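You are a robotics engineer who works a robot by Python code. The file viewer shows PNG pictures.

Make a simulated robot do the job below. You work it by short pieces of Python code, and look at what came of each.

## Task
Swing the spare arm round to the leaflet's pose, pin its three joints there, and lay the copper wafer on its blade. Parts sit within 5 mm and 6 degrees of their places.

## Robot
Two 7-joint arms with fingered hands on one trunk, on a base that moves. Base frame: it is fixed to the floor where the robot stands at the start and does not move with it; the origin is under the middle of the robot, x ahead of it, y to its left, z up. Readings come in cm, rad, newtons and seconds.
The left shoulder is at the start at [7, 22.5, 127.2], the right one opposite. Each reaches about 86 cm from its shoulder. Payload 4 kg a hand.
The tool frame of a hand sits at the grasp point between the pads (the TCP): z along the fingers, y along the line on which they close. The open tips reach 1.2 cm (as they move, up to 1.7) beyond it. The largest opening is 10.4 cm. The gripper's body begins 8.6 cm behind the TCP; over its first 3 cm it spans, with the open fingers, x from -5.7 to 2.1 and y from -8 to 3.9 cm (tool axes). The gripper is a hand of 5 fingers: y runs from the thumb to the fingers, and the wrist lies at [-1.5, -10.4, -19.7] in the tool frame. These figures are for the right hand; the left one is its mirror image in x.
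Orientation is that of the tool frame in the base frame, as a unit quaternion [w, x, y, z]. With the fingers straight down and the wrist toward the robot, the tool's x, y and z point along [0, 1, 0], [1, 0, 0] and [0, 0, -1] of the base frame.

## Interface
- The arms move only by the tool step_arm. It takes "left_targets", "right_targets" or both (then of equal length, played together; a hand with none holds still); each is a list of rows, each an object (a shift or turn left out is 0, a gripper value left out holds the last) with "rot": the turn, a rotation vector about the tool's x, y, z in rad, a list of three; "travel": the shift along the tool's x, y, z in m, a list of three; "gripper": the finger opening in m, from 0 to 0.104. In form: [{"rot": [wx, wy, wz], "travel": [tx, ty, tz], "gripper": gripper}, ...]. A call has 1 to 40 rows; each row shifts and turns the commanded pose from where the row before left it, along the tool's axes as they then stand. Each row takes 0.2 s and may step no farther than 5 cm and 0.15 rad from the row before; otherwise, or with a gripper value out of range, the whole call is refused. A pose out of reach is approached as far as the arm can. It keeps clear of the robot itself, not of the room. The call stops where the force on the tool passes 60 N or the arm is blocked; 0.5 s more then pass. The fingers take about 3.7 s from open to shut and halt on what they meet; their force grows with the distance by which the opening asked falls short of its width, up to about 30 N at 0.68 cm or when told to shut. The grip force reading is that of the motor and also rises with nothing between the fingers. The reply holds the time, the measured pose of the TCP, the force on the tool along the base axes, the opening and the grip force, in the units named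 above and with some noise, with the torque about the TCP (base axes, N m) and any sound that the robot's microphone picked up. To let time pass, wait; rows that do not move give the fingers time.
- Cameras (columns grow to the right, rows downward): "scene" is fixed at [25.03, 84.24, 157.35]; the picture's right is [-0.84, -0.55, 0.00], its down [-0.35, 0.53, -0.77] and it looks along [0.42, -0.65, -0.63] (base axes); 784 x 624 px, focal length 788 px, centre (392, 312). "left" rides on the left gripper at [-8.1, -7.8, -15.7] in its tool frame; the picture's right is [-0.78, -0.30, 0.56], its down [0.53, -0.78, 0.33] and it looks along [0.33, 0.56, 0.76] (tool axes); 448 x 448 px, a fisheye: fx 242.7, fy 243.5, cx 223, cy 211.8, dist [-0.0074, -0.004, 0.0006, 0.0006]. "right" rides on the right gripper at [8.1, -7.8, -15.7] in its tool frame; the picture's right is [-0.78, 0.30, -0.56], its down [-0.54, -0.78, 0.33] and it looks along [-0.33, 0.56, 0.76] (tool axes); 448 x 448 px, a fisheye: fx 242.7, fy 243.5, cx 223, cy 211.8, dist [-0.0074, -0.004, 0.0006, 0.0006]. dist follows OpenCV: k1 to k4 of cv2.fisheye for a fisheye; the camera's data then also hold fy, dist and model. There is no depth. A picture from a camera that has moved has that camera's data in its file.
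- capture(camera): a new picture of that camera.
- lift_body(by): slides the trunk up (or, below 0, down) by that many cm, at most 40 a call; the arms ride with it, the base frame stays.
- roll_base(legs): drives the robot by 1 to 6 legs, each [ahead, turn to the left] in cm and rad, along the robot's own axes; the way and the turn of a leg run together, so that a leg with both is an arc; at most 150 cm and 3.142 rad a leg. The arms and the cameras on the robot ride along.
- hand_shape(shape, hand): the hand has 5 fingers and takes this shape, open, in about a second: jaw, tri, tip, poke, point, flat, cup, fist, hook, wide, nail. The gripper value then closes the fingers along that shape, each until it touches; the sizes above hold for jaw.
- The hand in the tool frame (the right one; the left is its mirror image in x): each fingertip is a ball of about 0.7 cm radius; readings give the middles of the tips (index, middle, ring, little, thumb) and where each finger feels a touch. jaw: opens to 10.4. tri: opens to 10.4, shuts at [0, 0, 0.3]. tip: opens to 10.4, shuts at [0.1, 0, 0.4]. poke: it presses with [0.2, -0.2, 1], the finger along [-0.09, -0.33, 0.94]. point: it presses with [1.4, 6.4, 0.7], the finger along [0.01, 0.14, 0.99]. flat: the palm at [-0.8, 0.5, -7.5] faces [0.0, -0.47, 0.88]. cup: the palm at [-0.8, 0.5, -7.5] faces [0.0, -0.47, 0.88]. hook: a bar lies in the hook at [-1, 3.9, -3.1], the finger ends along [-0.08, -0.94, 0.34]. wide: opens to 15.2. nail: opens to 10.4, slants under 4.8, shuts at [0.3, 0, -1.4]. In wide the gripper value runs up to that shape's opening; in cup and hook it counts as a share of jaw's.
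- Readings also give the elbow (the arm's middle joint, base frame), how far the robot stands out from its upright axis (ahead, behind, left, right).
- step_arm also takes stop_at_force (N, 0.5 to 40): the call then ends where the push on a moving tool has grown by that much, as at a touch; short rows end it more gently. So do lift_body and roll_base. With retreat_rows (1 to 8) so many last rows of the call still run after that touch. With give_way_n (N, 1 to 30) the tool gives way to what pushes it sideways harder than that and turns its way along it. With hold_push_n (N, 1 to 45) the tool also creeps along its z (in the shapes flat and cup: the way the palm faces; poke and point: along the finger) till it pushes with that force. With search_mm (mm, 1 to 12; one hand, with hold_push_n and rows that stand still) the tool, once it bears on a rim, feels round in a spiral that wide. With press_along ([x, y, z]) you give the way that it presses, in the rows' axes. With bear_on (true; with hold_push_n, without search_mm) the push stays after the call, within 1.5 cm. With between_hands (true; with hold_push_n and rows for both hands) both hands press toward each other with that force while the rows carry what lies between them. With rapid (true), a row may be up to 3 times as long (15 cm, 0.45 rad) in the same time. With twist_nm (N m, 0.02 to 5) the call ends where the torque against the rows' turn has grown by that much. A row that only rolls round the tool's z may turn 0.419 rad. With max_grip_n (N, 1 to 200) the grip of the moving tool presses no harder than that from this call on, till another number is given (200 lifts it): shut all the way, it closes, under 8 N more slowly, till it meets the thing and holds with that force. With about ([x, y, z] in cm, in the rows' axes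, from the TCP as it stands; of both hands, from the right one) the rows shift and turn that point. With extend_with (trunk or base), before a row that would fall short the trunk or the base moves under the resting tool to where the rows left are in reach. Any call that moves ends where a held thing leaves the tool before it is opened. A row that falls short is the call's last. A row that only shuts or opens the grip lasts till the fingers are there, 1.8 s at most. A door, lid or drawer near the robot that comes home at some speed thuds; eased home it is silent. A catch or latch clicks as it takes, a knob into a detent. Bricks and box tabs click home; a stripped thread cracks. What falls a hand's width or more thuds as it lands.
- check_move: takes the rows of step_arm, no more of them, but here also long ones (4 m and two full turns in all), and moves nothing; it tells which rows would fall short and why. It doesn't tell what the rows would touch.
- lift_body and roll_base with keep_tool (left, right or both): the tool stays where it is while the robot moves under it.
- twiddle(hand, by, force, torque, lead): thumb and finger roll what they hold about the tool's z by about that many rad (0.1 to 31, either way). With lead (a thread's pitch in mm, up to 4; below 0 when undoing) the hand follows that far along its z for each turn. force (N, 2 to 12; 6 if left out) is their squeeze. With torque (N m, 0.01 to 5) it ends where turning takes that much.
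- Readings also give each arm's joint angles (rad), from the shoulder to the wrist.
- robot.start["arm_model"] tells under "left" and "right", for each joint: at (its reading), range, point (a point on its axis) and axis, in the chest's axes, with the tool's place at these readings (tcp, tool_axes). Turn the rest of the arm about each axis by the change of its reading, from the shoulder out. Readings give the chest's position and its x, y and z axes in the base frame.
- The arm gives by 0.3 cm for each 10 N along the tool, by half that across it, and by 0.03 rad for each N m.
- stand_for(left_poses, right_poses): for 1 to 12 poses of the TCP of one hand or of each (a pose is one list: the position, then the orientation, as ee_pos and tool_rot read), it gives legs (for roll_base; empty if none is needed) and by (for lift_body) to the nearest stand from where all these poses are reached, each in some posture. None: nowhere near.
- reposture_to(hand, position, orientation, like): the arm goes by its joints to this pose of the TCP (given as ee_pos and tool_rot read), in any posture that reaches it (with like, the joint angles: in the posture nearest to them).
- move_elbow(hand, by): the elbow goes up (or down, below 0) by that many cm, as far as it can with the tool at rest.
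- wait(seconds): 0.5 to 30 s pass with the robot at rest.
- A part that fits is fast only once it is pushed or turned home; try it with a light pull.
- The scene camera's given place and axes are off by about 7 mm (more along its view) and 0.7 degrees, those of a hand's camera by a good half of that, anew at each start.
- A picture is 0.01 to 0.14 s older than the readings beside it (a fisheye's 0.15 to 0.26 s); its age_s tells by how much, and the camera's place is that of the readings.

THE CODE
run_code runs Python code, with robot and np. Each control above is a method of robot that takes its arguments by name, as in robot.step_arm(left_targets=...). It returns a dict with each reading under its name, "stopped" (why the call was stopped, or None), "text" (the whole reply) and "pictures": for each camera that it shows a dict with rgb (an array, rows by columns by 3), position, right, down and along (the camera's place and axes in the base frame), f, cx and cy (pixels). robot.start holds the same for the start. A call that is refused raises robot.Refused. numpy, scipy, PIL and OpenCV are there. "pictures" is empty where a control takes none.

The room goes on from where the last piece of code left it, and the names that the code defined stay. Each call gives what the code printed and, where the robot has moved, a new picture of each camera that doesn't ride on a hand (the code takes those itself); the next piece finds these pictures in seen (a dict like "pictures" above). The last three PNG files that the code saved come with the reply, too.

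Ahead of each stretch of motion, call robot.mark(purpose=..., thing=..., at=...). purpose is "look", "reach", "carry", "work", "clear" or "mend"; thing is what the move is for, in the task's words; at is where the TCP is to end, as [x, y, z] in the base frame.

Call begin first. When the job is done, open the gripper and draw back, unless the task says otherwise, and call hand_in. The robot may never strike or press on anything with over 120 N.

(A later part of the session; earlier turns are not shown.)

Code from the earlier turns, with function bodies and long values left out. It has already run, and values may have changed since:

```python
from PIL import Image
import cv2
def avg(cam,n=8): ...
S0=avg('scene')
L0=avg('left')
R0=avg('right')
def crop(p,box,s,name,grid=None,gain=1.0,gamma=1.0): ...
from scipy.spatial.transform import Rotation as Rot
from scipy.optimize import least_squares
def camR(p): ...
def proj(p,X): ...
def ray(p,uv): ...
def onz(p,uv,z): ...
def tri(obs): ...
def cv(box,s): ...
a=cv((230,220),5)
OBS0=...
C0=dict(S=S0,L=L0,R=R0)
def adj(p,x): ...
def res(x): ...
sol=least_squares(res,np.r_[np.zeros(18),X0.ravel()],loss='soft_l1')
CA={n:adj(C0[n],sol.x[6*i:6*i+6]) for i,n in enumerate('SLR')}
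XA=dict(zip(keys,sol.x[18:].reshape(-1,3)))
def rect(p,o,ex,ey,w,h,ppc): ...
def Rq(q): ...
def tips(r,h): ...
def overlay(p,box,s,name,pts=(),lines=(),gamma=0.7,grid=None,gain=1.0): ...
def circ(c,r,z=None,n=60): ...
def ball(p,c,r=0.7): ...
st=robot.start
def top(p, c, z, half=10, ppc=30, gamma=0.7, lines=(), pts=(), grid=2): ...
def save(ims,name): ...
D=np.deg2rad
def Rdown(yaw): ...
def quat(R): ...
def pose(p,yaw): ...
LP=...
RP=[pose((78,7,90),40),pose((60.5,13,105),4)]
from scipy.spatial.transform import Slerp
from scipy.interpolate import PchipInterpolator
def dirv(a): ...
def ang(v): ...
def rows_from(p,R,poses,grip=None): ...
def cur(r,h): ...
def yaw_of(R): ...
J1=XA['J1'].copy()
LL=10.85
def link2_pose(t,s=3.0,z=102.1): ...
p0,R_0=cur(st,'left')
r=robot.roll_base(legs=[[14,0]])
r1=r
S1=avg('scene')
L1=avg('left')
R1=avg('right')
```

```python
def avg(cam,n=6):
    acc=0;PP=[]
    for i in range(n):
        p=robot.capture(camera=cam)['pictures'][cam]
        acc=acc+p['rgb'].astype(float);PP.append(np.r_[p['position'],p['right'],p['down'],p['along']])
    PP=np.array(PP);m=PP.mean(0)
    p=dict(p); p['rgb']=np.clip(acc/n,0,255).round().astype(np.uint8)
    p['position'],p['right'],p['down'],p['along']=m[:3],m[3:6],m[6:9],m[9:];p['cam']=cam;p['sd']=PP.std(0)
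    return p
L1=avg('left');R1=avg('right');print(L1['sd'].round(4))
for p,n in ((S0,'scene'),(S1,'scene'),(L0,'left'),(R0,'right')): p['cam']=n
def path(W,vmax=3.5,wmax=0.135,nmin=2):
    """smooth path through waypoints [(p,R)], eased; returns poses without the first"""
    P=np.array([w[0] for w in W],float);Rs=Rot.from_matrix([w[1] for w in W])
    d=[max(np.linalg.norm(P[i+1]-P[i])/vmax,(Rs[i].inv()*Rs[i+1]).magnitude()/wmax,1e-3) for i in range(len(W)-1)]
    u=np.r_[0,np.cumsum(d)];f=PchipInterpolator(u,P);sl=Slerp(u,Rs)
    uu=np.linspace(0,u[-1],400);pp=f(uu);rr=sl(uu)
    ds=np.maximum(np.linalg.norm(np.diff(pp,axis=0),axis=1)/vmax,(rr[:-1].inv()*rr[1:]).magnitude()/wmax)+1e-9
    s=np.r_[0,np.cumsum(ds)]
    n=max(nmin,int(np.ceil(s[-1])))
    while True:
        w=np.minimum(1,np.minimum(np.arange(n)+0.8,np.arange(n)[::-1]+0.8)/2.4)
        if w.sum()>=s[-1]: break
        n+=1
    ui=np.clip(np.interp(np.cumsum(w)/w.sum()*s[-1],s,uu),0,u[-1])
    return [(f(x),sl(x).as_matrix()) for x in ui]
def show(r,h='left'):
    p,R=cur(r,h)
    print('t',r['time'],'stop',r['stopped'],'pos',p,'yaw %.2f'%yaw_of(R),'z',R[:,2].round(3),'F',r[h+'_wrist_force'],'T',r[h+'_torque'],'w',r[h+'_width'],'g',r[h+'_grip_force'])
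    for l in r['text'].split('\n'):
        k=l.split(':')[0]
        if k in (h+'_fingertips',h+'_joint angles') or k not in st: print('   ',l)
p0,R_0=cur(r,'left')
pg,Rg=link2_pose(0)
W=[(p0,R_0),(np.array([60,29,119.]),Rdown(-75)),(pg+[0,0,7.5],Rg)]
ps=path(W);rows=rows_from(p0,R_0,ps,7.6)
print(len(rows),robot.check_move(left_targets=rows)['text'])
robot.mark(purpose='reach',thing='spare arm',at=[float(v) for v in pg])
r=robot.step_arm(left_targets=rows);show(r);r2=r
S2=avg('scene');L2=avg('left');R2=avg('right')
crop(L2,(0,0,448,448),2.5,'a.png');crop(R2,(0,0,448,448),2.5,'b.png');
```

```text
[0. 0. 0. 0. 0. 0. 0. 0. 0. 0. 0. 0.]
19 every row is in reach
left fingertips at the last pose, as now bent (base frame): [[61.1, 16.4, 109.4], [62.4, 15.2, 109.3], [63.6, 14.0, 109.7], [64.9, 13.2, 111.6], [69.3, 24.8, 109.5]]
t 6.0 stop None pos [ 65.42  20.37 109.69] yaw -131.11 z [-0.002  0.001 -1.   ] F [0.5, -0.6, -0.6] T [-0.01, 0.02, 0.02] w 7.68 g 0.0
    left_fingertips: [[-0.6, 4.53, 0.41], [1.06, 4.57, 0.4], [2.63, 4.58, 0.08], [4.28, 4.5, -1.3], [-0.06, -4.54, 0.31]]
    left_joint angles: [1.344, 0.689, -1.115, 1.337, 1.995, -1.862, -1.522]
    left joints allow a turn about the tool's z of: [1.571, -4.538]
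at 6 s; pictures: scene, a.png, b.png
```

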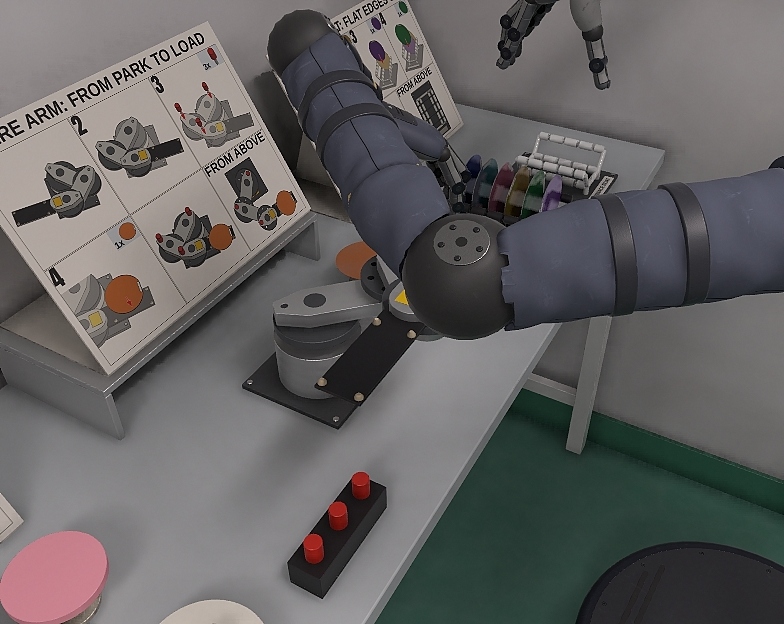

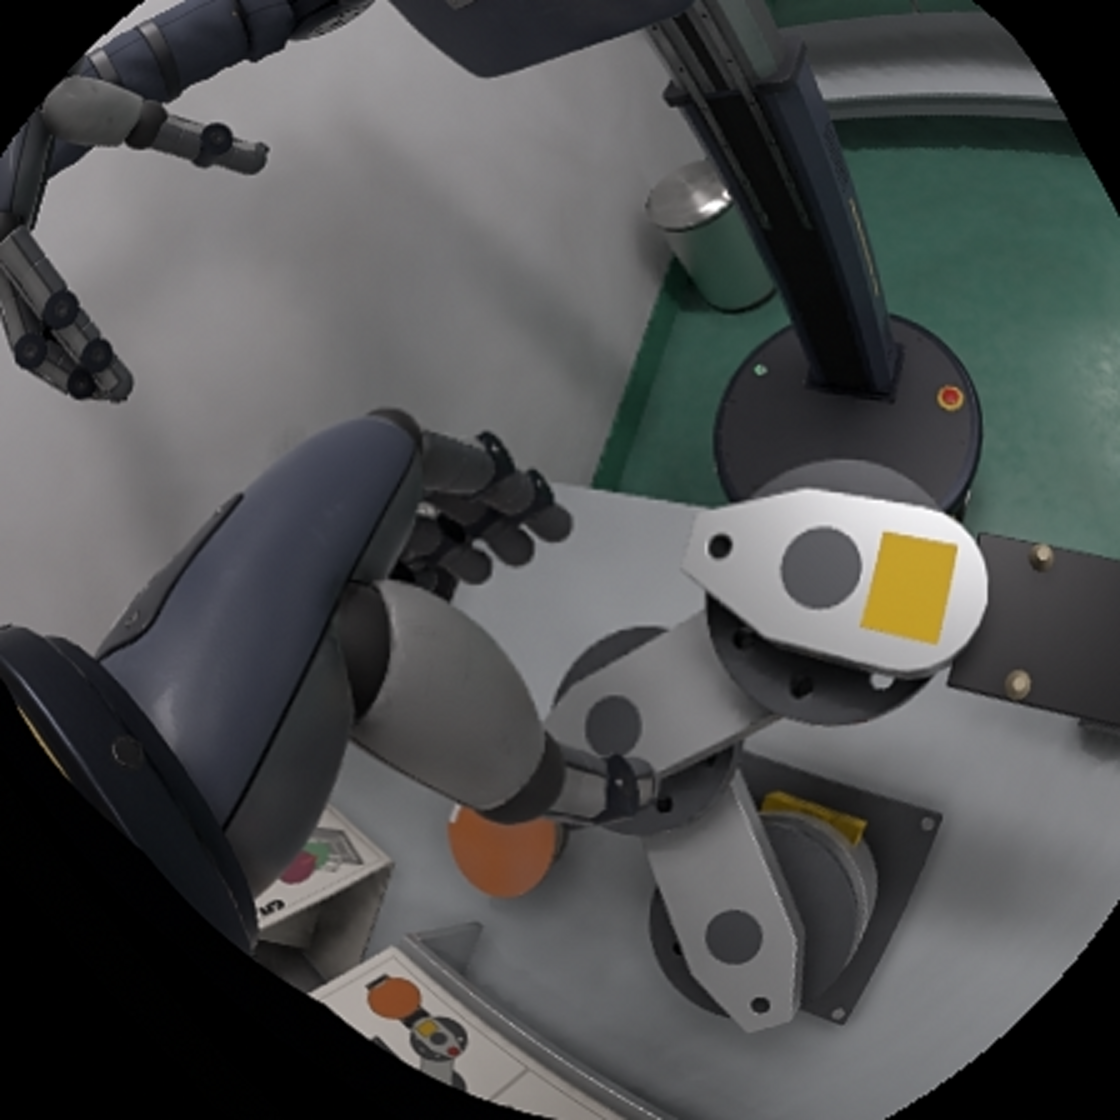

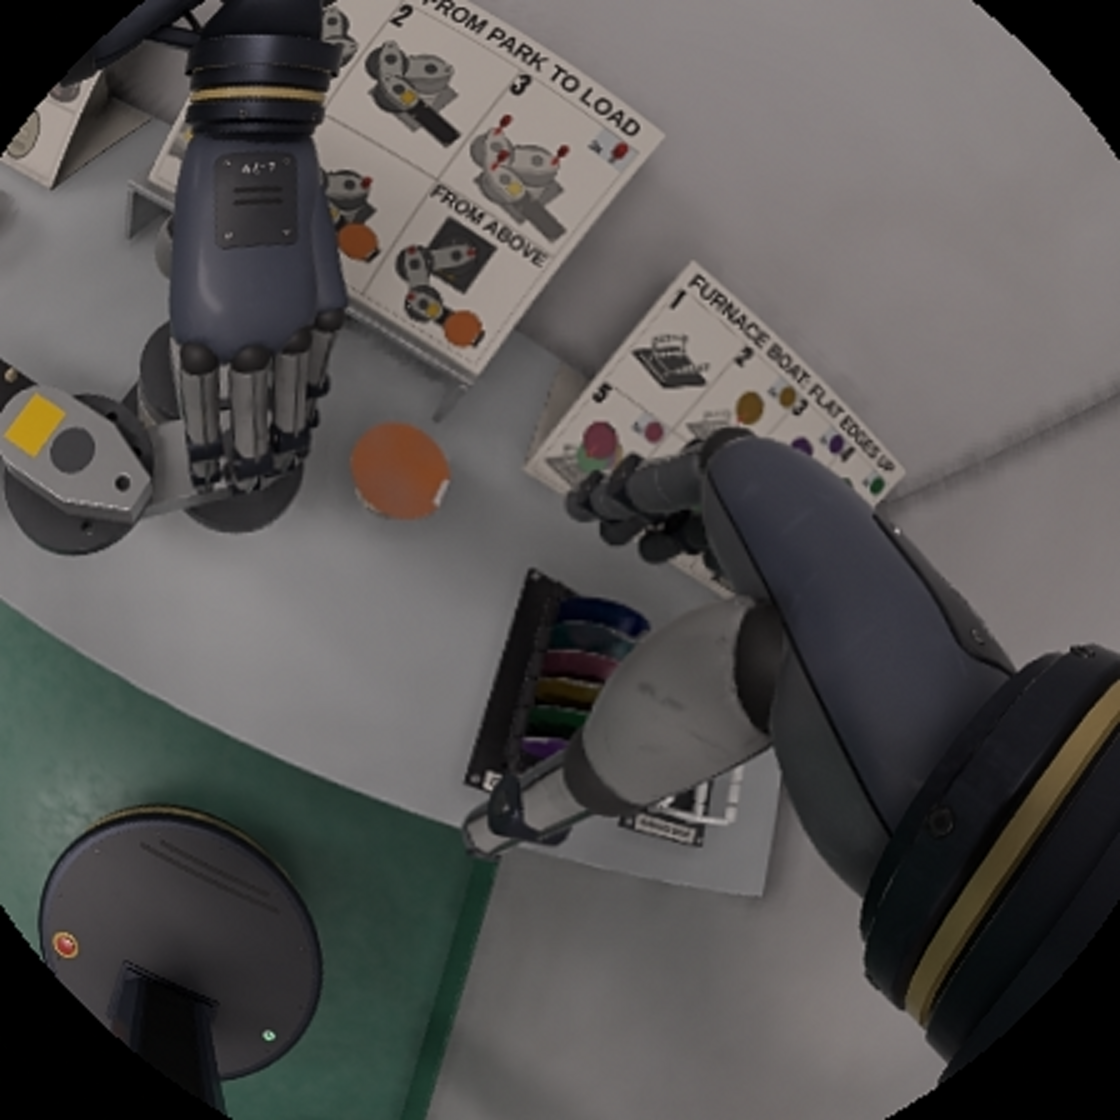

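```python
from scipy.ndimage import map_coordinates, gaussian_filter
def samp(p,X,ch=None):
    g=p['rgb'].astype(float)
    g=g.mean(2) if ch is None else g@np.array(ch,float)
    uv=proj(p,X.reshape(-1,3))
    return map_coordinates(g,[uv[:,1],uv[:,0]],order=1,mode='nearest').reshape(X.shape[:-1])
def fitcirc(p,c,rad,band=0.5,sign=1,ch=None,it=3,fixr=False,arc=None):
    c=np.array(c,float);t=np.linspace(0,2*np.pi,72,endpoint=False)
    if arc is not None: t=D(np.linspace(arc[0],arc[1],60))
    e=np.c_[np.cos(t),np.sin(t),0*t]
    for k in range(it):
        rr=np.linspace(max(rad-band,0.05),rad+band,41)
        v=samp(p,c+e[:,None,:]*rr[None,:,None],ch)
        g=sign*np.gradient(gaussian_filter(v,(0,1.5)),axis=1);gm=g.max(1)
        w=np.clip(g-0.5*gm[:,None],0,None)+1e-9
        re=(w*rr).sum(1)/w.sum(1);E=c+e*re[:,None]
        ok=gm>0.4*np.median(gm)
        s=least_squares(lambda x:np.hypot(E[ok,0]-x[0],E[ok,1]-x[1])-(rad if fixr else x[2]),[c[0],c[1],rad],loss='cauchy',f_scale=0.04)
        c[:2]=s.x[:2];rad=s.x[2];band=max(band*0.75,0.3)
    return c,rad,np.median(np.abs(s.fun))
def adjm(p,x):
    # mount error in camera axes
    R=camR(p);q=dict(p);q['position']=np.array(p['position'])+R@x[:3]
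    R2=R@Rot.from_rotvec(x[3:6]).as_matrix();q['right'],q['down'],q['along']=R2.T;return q
MNT={}
for i,(n,cn) in enumerate(zip('SLR',['scene','left','right'])):
    R=camR(C0[n]);MNT[cn]=np.r_[R.T@sol.x[6*i:6*i+3],R.T@sol.x[6*i+3:6*i+6]]
def cal(p): return adjm(p,MNT[p['cam']])
V=dict(S0=S0,L0=L0,R0=R0,L1=L1,R1=R1,L2=L2)
OB={k:{n+'0':np.array(uv) for n,uv in o.items()} for k,o in OBS0.items()}
a4=cv((270,455),8)
OB['P1']['S0']=np.array(a4(725,189));OB['P2']['S0']=np.array(a4(543,431));OB['P3']['S0']=np.array(a4(346,694))
for k,rad in (('J1',1.38),('J2',1.38),('J3',1.38),('H1',.42),('H2',.42),('H3',.42)):
    for n,p in V.items():
        if (k,n)==('H2','L2'): continue
        q=cal(p)
        c0=XA[k]
        if n=='L2':
            c0=onz(q,cv((0,0),2.5)(*dict(J1=(734,936),J2=(613,725),J3=(821,567),H1=(760,1004),H3=(720,546))[k]),XA[k][2])[0]
        c_,rr,e=fitcirc(q,c0,rad,0.5 if rad>1 else 0.35)
        print(k,n,c_.round(2),round(rr,2),round(e,3))
        OB[k][n]=proj(q,c_)[0]
crop(L2,(330,190,448,420),6,'a.png');crop(L1,(140,0,380,270),5,'b.png');crop(R1,(0,0,280,230),5,'c.png');
```

```text
J1 S0 [74.92 26.53 97.86] 1.39 0.016
J1 L0 [74.92 26.53 97.86] 1.35 0.024
J1 R0 [74.89 26.53 97.86] 1.37 0.023
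J1 L1 [75.24 26.62 97.86] 1.36 0.024
J1 R1 [75.17 26.24 97.86] 1.35 0.017
J1 L2 [75.68 27.62 97.86] 1.39 0.011
J2 S0 [ 67.81  18.33 102.03] 1.39 0.021
J2 L0 [ 67.82  18.33 102.03] 1.36 0.029
J2 R0 [ 67.79  18.36 102.03] 1.37 0.027
J2 L1 [ 68.13  18.4  102.03] 1.37 0.02
J2 R1 [ 68.11  18.11 102.03] 1.37 0.018
J2 L2 [ 68.47  19.32 102.03] 1.38 0.014
J3 S0 [ 59.63  25.48 106.16] 1.39 0.016
J3 L0 [ 59.64  25.51 106.16] 1.36 0.02
J3 R0 [ 59.62  25.52 106.16] 1.38 0.021
J3 L1 [ 59.97  25.56 106.16] 1.37 0.013
J3 R1 [ 59.96  25.28 106.16] 1.38 0.016
J3 L2 [ 60.23  26.47 106.16] 1.39 0.009
H1 S0 [77.31 29.42 97.86] 0.43 0.021
H1 L0 [77.34 29.46 97.86] 0.44 0.036
H1 R0 [77.19 29.3  97.86] 0.37 0.023
H1 L1 [77.56 29.51 97.86] 0.38 0.011
H1 R1 [77.56 29.04 97.86] 0.37 0.022
H1 L2 [78.12 30.49 97.86] 0.44 0.012
H2 S0 [ 70.59  15.93 102.03] 0.44 0.014
H2 L0 [ 70.5   15.93 102.03] 0.42 0.023
H2 R0 [ 70.61  15.88 102.03] 0.37 0.025
H2 L1 [ 70.85  15.96 102.03] 0.38 0.026
H2 R1 [ 70.84  15.67 102.03] 0.38 0.018
H3 S0 [ 59.86  21.78 106.16] 0.44 0.017
H3 L0 [ 59.82  21.78 106.16] 0.37 0.028
H3 R0 [ 59.82  21.75 106.16] 0.39 0.019
H3 L1 [ 60.16  21.82 106.16] 0.42 0.016
H3 R1 [ 60.18  21.53 106.16] 0.43 0.011
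H3 L2 [ 60.48  22.72 106.16] 0.45 0.006
at 6 s; pictures: a.png, b.png, c.png
```

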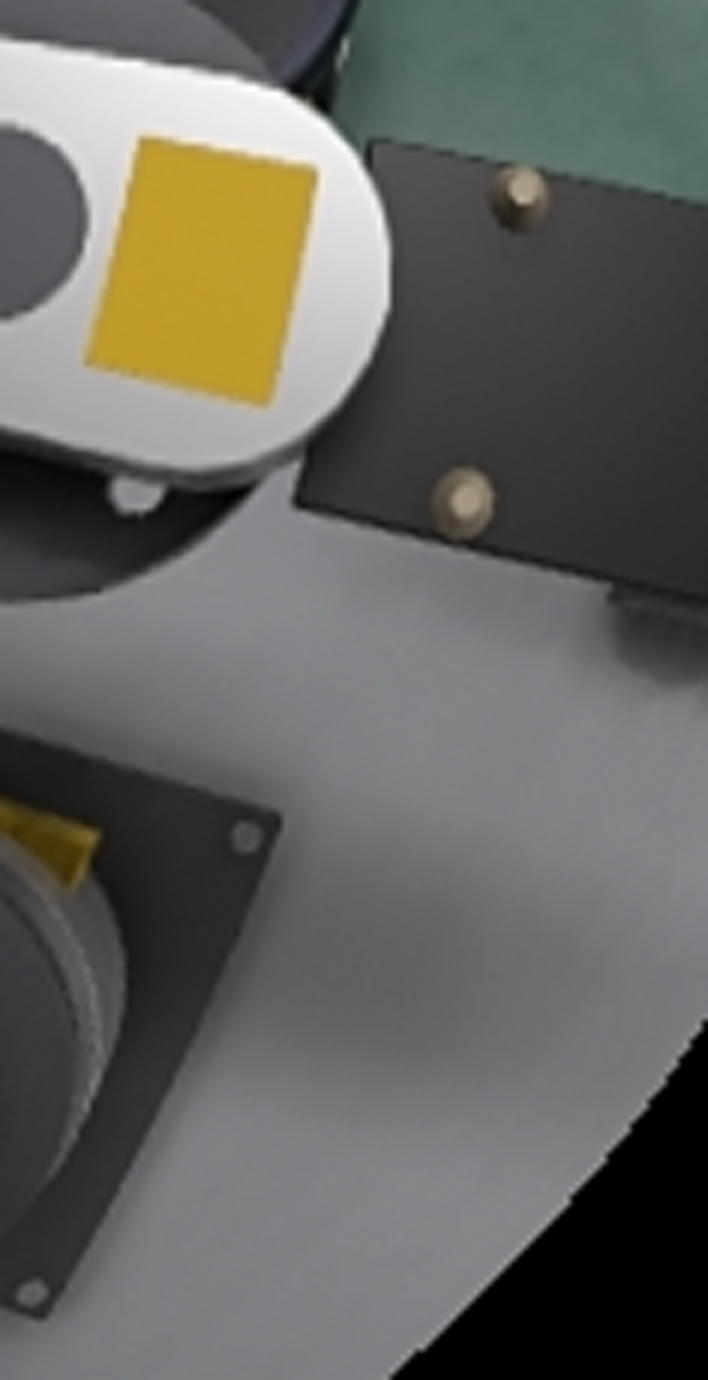

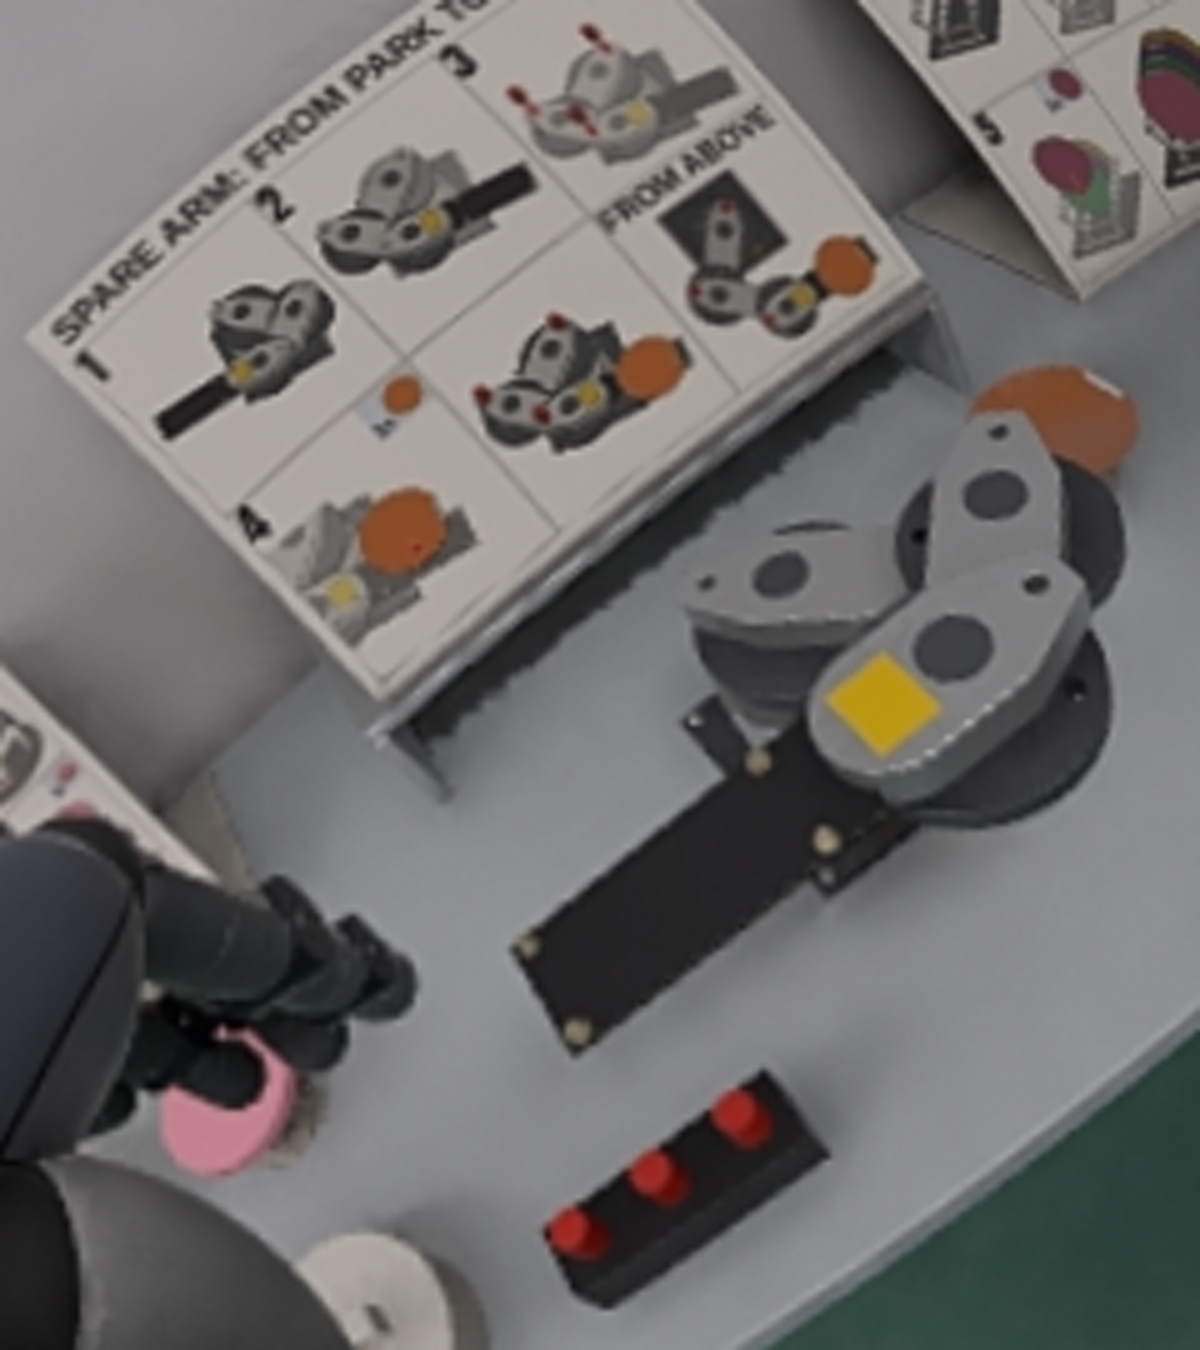

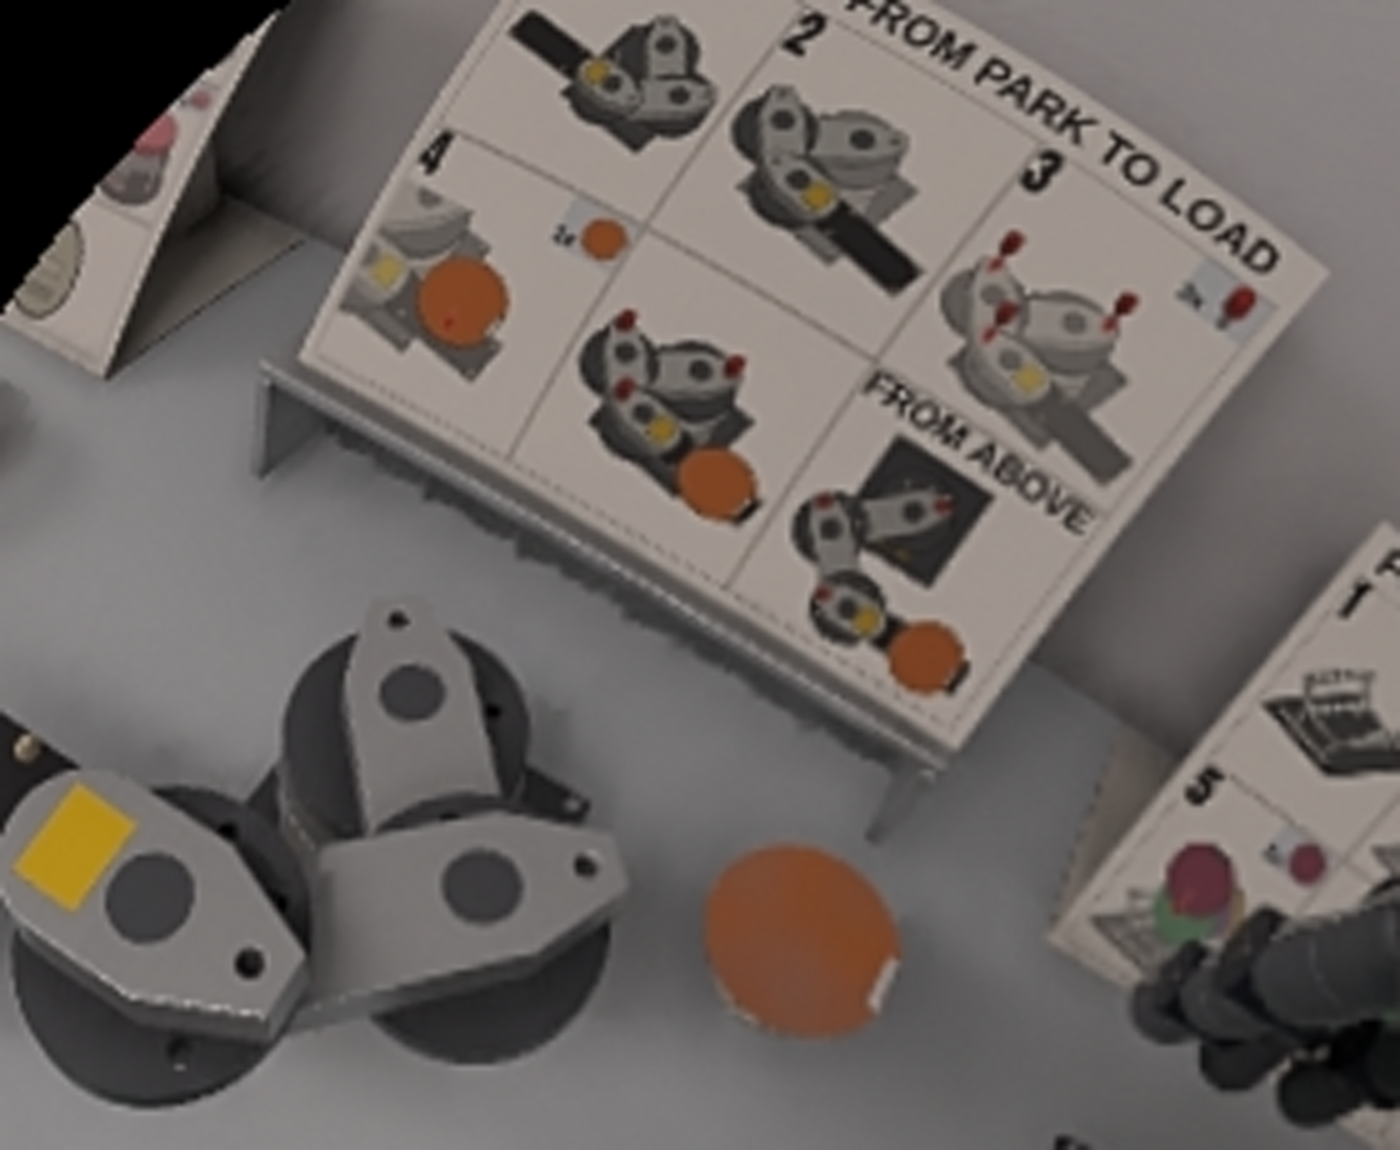

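```python
f=cv((330,190),6)
for k,u in dict(Y1=(84,362),Y2=(140,136),Y3=(319,169),Y4=(271,408),SC1=(245,836),SC3=(32,1293),C3=(463,503),C4=(521,194)).items(): OB.setdefault(k,{})['L2']=np.array(f(*u))
OB['g5']['L2']=np.array(cv((0,0),2.5)(392,946))
f=cv((140,0),5)
for k,u in dict(Y1=(884,652),Y2=(943,705),Y3=(883,759),Y4=(826,702),SC1=(828,877),SC3=(695,720),C1=(526,945),C2=(578,1030),C3=(758,761),C4=(826,839),P1=(734,1108),P2=(651,1168),P3=(569,1226),g1=(590,218),g2=(740,393),g3=(404,357),g4=(560,530),g5=(923,274),g6=(381,701),g8=(724,230),g9=(721,295),g10=(393,177),g11=(351,232),g12=(298,304)).items(): OB.setdefault(k,{})['L1']=np.array(f(*u))
f=cv((0,0),5)
for k,u in dict(Y1=(138,824),Y2=(73,913),Y3=(13,867),Y4=(79,781),SC4=(573,804),g1=(876,360),g2=(725,587),g3=(644,230),g4=(508,458),g5=(956,753),g6=(297,357),g7=(1331,272),g8=(913,512),g9=(827,530),g10=(860,138),g11=(783,119),g12=(680,95)).items(): OB.setdefault(k,{})['R1']=np.array(f(*u))
OB['SC3']['S0']=np.array(a(99,811))
LEVEL=[['J1','H1'],['J2','H2'],['J3','H3','Y1','Y2','Y3','Y4'],['C1','C2','C3','C4'],['P1','P2','P3'],['SC1','SC2','SC3','SC4']]
XA['SC3']=np.array([81,33.5,86.5]);XA['SC4']=np.array([82,20.5,86.5])
def bundle(sp=0.06,sr=0.0015,extra=None,verbose=True):
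    keys=list(OB);vn=list(V);cams=['scene','left','right'];nv=len(vn)
    byv={n:[i for i,k in enumerate(keys) if n in OB[k]] for n in vn}
    uv={n:np.array([OB[keys[i]][n] for i in byv[n]]) for n in vn}
    sg={n:np.array([0.15 if keys[i][0]=='J' else 0.6 if keys[i][0]=='C' else 0.35 for i in byv[n]])[:,None] for n in vn}
    def un(x):
        M=dict(zip(cams,x[:18].reshape(3,6)));E=x[18:18+6*nv].reshape(nv,6);X=x[18+6*nv:].reshape(-1,3)
        return M,E,X,{n:adj(adjm(V[n],M[V[n]['cam']]),E[i]) for i,n in enumerate(vn)}
    def res(x):
        M,E,X,C=un(x);r=[]
        for i,n in enumerate(vn):
            e=((proj(C[n],X[byv[n]])-uv[n])/sg[n]).ravel();r.append(e/(1+(e/2)**2)**0.25)
            k=0.01 if V[n]['cam']=='scene' else 1
            r.append(E[i]/(k*np.array([sp]*3+[sr]*3)))
        r.append(M['scene']/np.array([.5,.5,.9,.008,.008,.008]))
        for c_ in cams[1:]: r.append(M[c_]/np.array([.3,.3,.5,.005,.005,.005]))
        XX=dict(zip(keys,X))
        for g in LEVEL:
            z=np.array([XX[k][2] for k in g if k in XX]);r.append((z-z.mean())/0.02)
        if extra: r.append(extra(XX,C))
        return np.concatenate(r)
    x0=np.r_[np.concatenate([MNT[c_] for c_ in cams]),np.zeros(6*nv),np.concatenate([XA[k] for k in keys])]
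    s=least_squares(res,x0,x_scale='jac')
    M,E,X,C=un(s.x);sd=np.sqrt(np.diag(np.linalg.pinv(s.jac.T@s.jac)))[18+6*nv:].reshape(-1,3)
    if verbose:
        print('cost',s.cost,len(s.fun)-len(s.x))
        for c_ in cams: print(c_,M[c_].round(3))
        for n,e in zip(vn,E): print(n,e.round(3))
        for k,x,d in zip(keys,X,sd):
            if k[0] not in 'gY': print(k,x.round(2),d.round(2))
    return M,dict(zip(keys,X)),C
np.set_printoptions(suppress=True)
M_,X_,C_=bundle()
for u,v in (('J1','J2'),('J2','J3'),('H1','J1'),('H2','J2'),('H3','J3'),('SC1','SC2'),('SC3','SC1'),('SC3','SC4'),('C3','C1'),('C4','C2'),('J1','J3'),('P1','P3')):
    d=X_[v]-X_[u];print(u,v,round(np.hypot(d[0],d[1]),2),round(ang(d)%360,2))
```

```text
cost 64.78320310076008 242
scene [-0.41   0.474 -1.01   0.005 -0.014  0.003]
left [-0.31   0.541  0.611  0.003 -0.002 -0.   ]
right [ 0.162 -0.341 -0.107  0.003 -0.     0.005]
S0 [ 0.  0. -0.  0. -0.  0.]
L0 [0.039 0.016 0.008 0.001 0.    0.   ]
R0 [ 0.089 -0.038 -0.051 -0.001  0.001 -0.002]
L1 [-0.057 -0.01   0.066 -0.001 -0.     0.001]
R1 [-0.077  0.041  0.061  0.001 -0.002  0.002]
L2 [ 0.006 -0.019 -0.08  -0.     0.    -0.001]
J1 [76.09 27.02 97.27] [0.14 0.1  0.29]
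H1 [78.54 29.92 97.26] [0.15 0.11 0.29]
J2 [ 68.82  18.67 101.48] [0.11 0.09 0.28]
H2 [ 71.65  16.19 101.48] [0.13 0.1  0.28]
J3 [ 60.48  25.94 105.66] [0.08 0.06 0.27]
H3 [ 60.72  22.13 105.64] [0.08 0.07 0.27]
B1 [ 61.74  44.48 104.51] [0.12 0.12 0.29]
B2 [ 56.61  44.11 104.4 ] [0.1  0.11 0.28]
C1 [ 61.28  43.83 104.68] [0.11 0.11 0.28]
C2 [ 57.13  43.54 104.68] [0.1  0.11 0.28]
C3 [ 62.05  33.53 104.68] [0.09 0.08 0.28]
C4 [ 57.85  33.25 104.68] [0.08 0.08 0.27]
SC1 [68.84 33.27 85.74] [0.12 0.1  0.32]
SC2 [69.84 19.86 85.74] [0.16 0.12 0.32]
PC1 [68.22 33.82 85.08] [0.16 0.14 0.36]
P1 [58.44 42.39 90.64] [0.1  0.1  0.31]
P2 [58.11 46.89 90.64] [0.11 0.12 0.31]
P3 [57.79 51.42 90.64] [0.11 0.13 0.31]
TAG [82.23  2.72 89.53] [0.44 0.21 0.5 ]
SC3 [82.26 34.25 85.74] [0.18 0.13 0.32]
SC4 [83.23 20.74 85.74] [0.21 0.16 0.32]
J1 J2 11.07 228.95
J2 J3 11.06 138.89
H1 J1 3.81 229.82
H2 J2 3.77 138.84
H3 J3 3.82 93.58
SC1 SC2 13.44 274.24
SC3 SC1 13.45 184.15
SC3 SC4 13.54 274.11
C3 C1 10.33 94.23
C4 C2 10.32 93.97
J1 J3 15.64 183.94
P1 P3 9.06 94.1
at 6 s; pictures: none, as the robot has not moved
```

```python
def extra(X,C):
    h=lambda u,v:np.hypot(*(X[u]-X[v])[:2])
    return np.array([(h('J1','J2')-11)/0.015,(h('J2','J3')-11)/0.015,(h('P1','P3')-9)/0.04,(h('SC1','SC3')-13.4)/0.03])
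MNT,XA,CV=bundle(extra=extra)
T=np.r_[tips(r1,'left'),tips(r1,'right')];q=cal(S1)
overlay(q,(380,0,640,350),4,'a.png',T,[ball(q,t) for t in T])
T=np.r_[tips(r2,'left'),tips(r2,'right')];q=cal(L2)
overlay(q,(0,20,300,350),4,'b.png',T,[ball(q,t) for t in T],gamma=0.55)
q=cal(R2)
overlay(q,(40,120,300,360),5,'c.png',T,[ball(q,t) for t in T],gamma=0.55);
```

```text
cost 65.71250599195254 246
scene [-0.374  0.389 -0.675  0.005 -0.014  0.003]
left [-0.301  0.449  0.646  0.003 -0.001 -0.   ]
right [ 0.115 -0.38  -0.09   0.003 -0.001  0.005]
S0 [ 0.  0. -0.  0. -0.  0.]
L0 [ 0.057  0.017  0.004  0.001 -0.     0.   ]
R0 [ 0.112 -0.037 -0.051 -0.001  0.001 -0.002]
L1 [-0.075 -0.011  0.056 -0.001  0.     0.001]
R1 [-0.1    0.043  0.06   0.001 -0.001  0.002]
L2 [ 0.003 -0.02  -0.067 -0.     0.    -0.001]
J1 [75.93 27.   97.44] [0.07 0.1  0.26]
H1 [78.37 29.9  97.43] [0.08 0.11 0.26]
J2 [ 68.7   18.7  101.63] [0.06 0.08 0.26]
H2 [ 71.52  16.23 101.63] [0.08 0.09 0.26]
J3 [ 60.41  25.93 105.79] [0.06 0.06 0.25]
H3 [ 60.65  22.15 105.77] [0.06 0.07 0.25]
B1 [ 61.66  44.39 104.65] [0.1  0.09 0.27]
B2 [ 56.56  44.02 104.54] [0.09 0.08 0.26]
C1 [ 61.21  43.74 104.81] [0.09 0.09 0.26]
C2 [ 57.08  43.45 104.81] [0.09 0.08 0.26]
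C3 [ 61.97  33.48 104.81] [0.07 0.08 0.26]
C4 [ 57.79  33.2  104.81] [0.07 0.07 0.25]
SC1 [68.72 33.22 85.96] [0.08 0.09 0.27]
SC2 [69.71 19.89 85.96] [0.12 0.12 0.27]
PC1 [68.1  33.78 85.32] [0.13 0.13 0.31]
P1 [58.37 42.31 90.85] [0.09 0.08 0.26]
P2 [58.05 46.79 90.85] [0.09 0.08 0.26]
P3 [57.73 51.29 90.85] [0.1  0.08 0.26]
TAG [82.03  2.83 89.76] [0.41 0.19 0.46]
SC3 [82.08 34.19 85.96] [0.09 0.12 0.27]
SC4 [83.04 20.76 85.96] [0.14 0.15 0.27]
at 6 s; pictures: a.png, b.png, c.png
```

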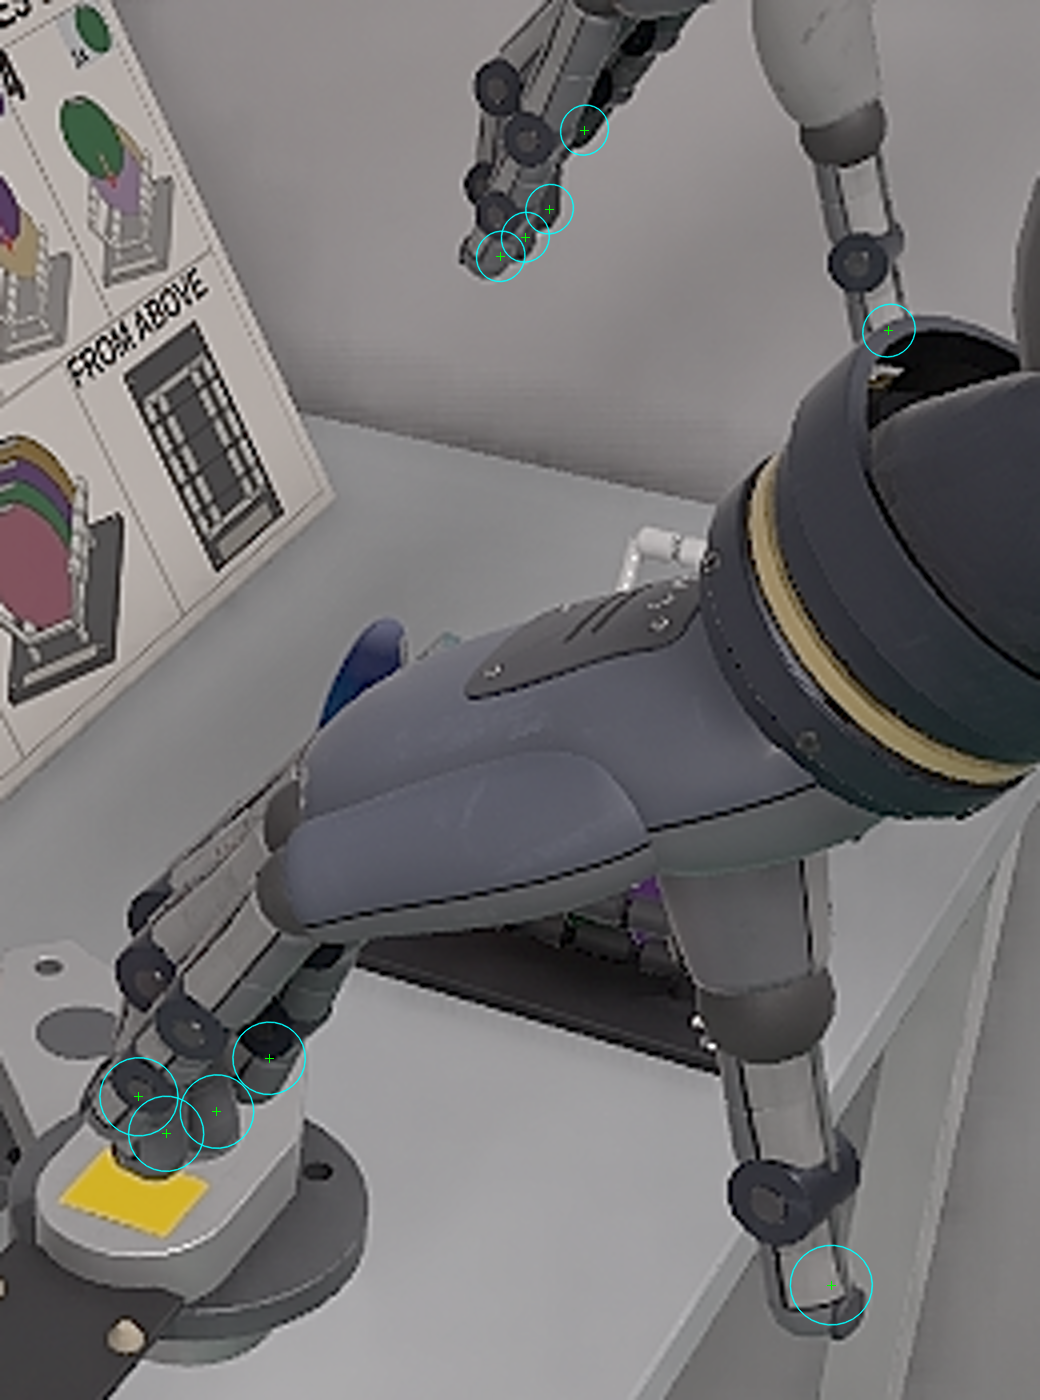

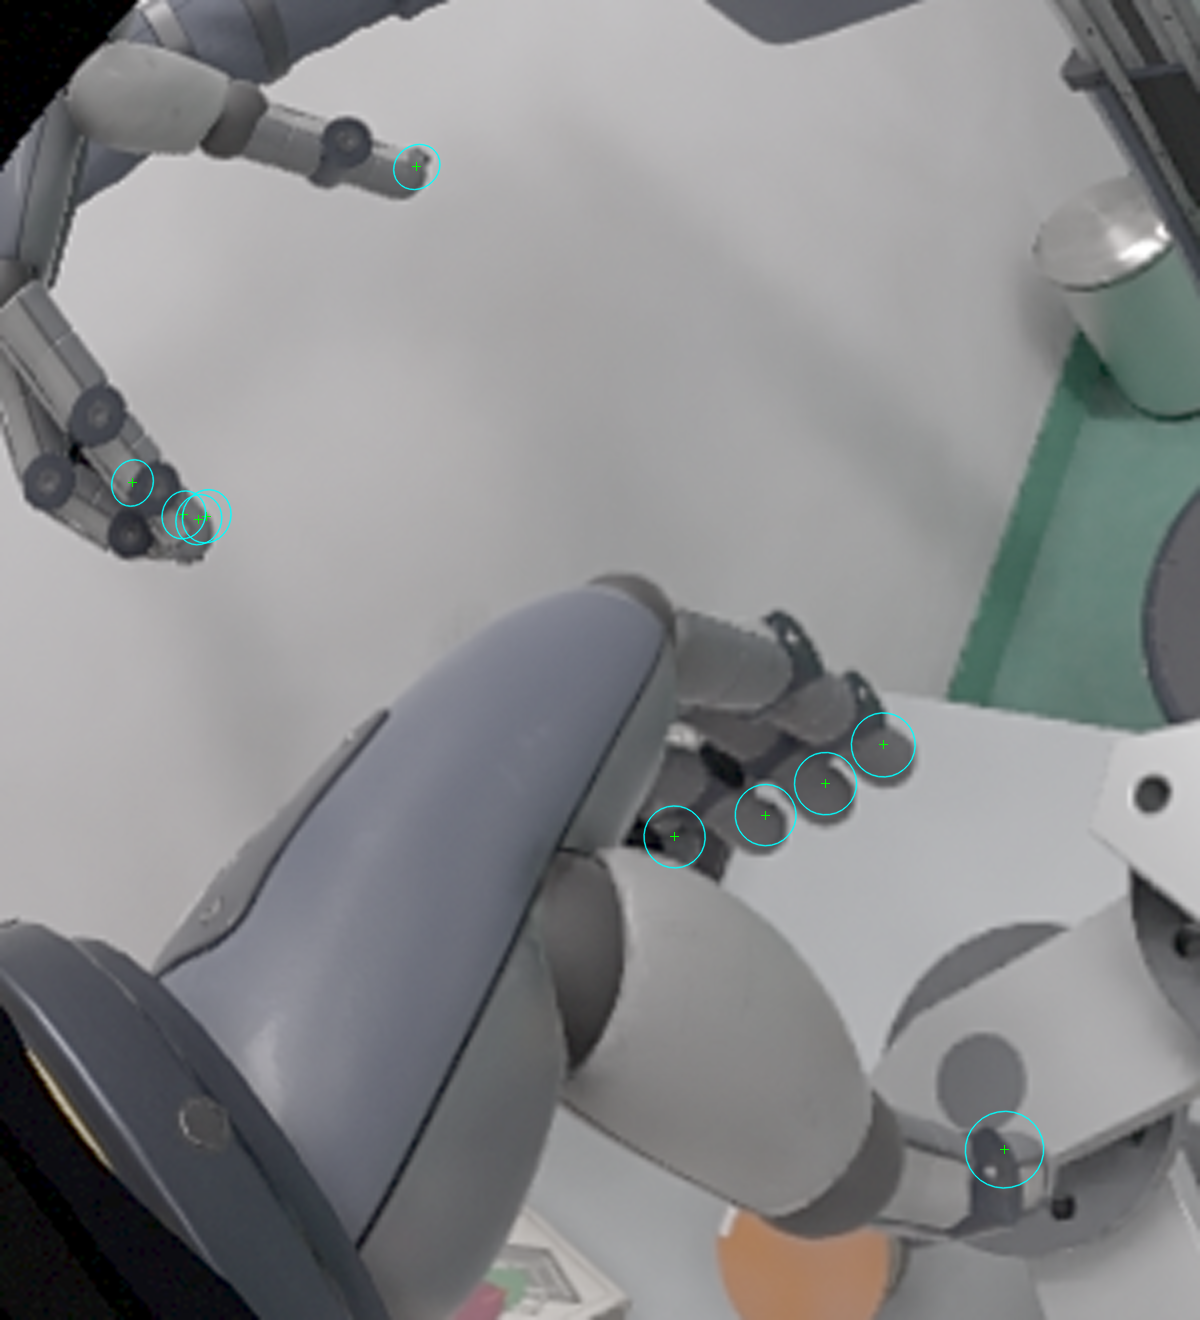

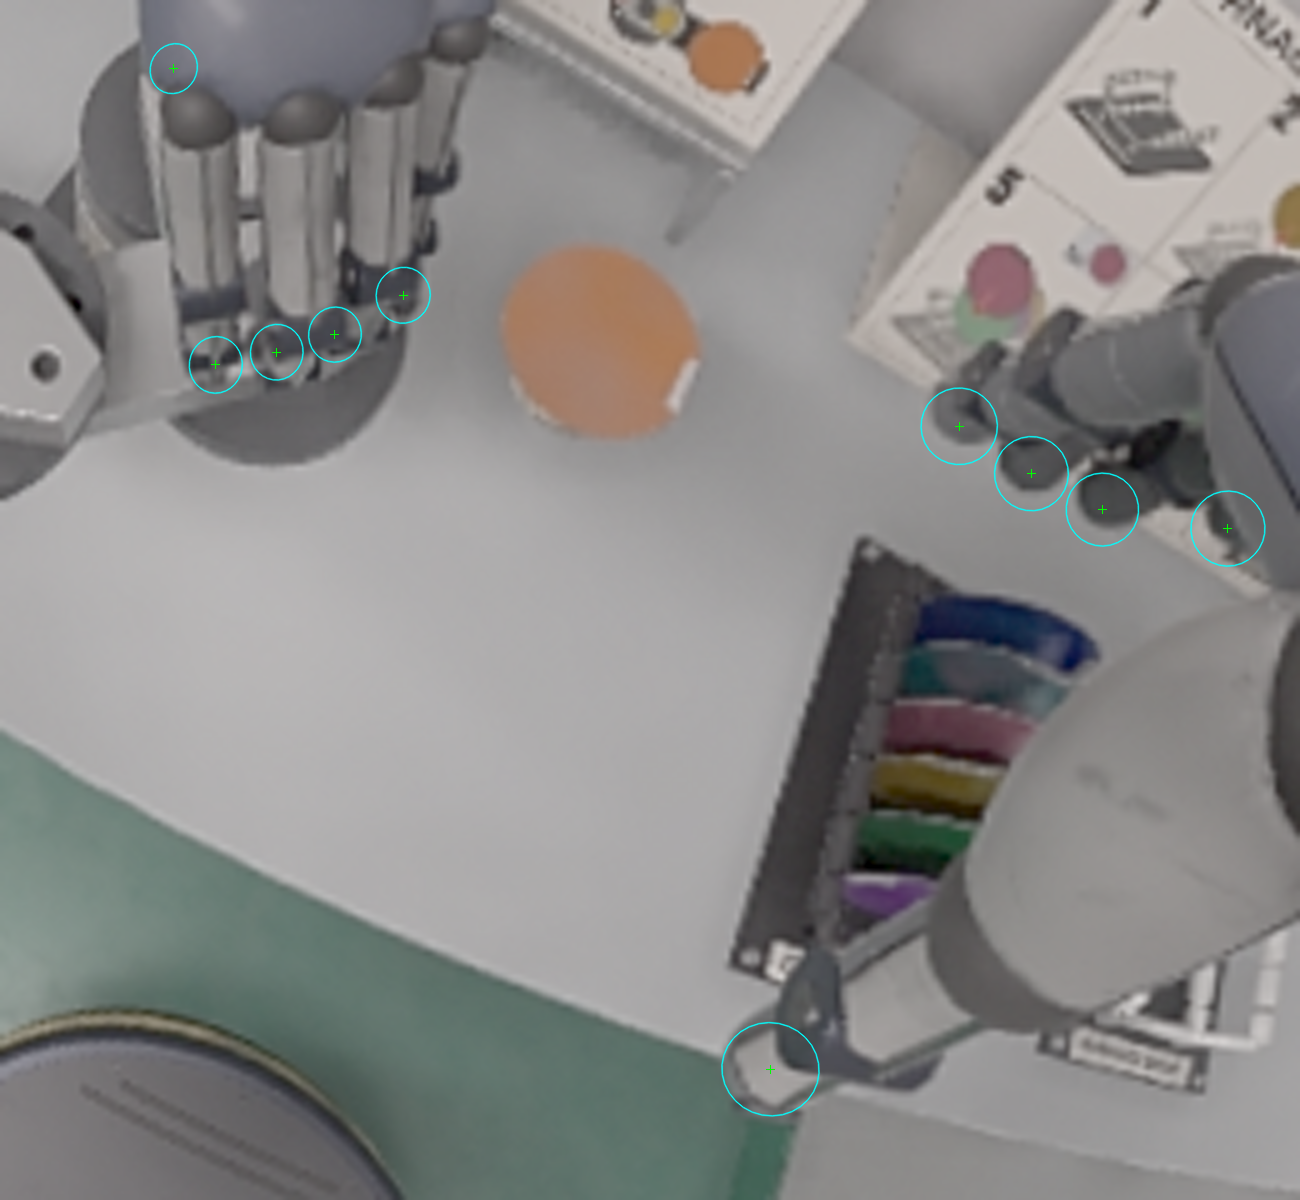

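```python
J1=XA['J1'].copy();LL=11.0
A0=184.08
def link2_pose(t,s=2.8,z=101.2):
    a1=228.95+(A0-45-228.95)*t;a2=138.89+(A0+45-138.89)*t
    p=J1+LL*dirv(a1)+s*dirv(a2);p[2]=z
    return p,Rdown(a2+90)
CMD={'left':ps[-1]}
def go(h,poses,grip=None,frm=None,**kw):
    p,R=frm if frm is not None else CMD[h]
    rows=rows_from(p,R,poses,grip)
    r=robot.step_arm(**{h+'_targets':rows},**kw)
    CMD[h]=(np.array(poses[-1][0],float),poses[-1][1])
    show(r,h);pm,Rm=cur(r,h)
    print('    err',(pm-CMD[h][0]).round(2),np.degrees(Rot.from_matrix(Rm@CMD[h][1].T).as_rotvec()).round(2))
    if r['stopped'] or 'hold_push_n' in kw or 'give_way_n' in kw: CMD[h]=(pm,Rm)
    return r
pg,Rg=link2_pose(0);Z=np.array([0,0,1.])
robot.mark(purpose='reach',thing='spare arm',at=[float(v) for v in pg])
r=go('left',[(pg+Z*6.5+0.35*(CMD['left'][0]-pg)*[1,1,0],Rg),(pg+Z*4,Rg),(pg+Z*2,Rg),(pg+Z*1,Rg),(pg+Z*0.4,Rg),(pg,Rg)],stop_at_force=5)
L3=avg('left');R3=avg('right')
crop(L3,(0,0,448,448),2.5,'a.png',gamma=0.7);crop(R3,(0,100,180,260),6,'b.png',gamma=0.6);
```

```text
t 9.8 stop None pos [ 66.39  20.7  101.21] yaw -131.07 z [-0.002  0.001 -1.   ] F [-0.2, 0.5, -0.2] T [0.01, -0.03, 0.0] w 7.68 g 0.0
    left_fingertips: [[-0.6, 4.53, 0.41], [1.06, 4.57, 0.4], [2.63, 4.58, 0.08], [4.28, 4.5, -1.3], [-0.06, -4.54, 0.31]]
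    left_joint angles: [1.213, 0.661, -1.138, 1.26, 1.887, -1.773, -1.663]
    left joints allow a turn about the tool's z of: [1.571, -4.189]
    err [-0.2   0.15  0.01] [0.04 0.11 0.04]
at 10 s; pictures: scene, a.png, b.png
```

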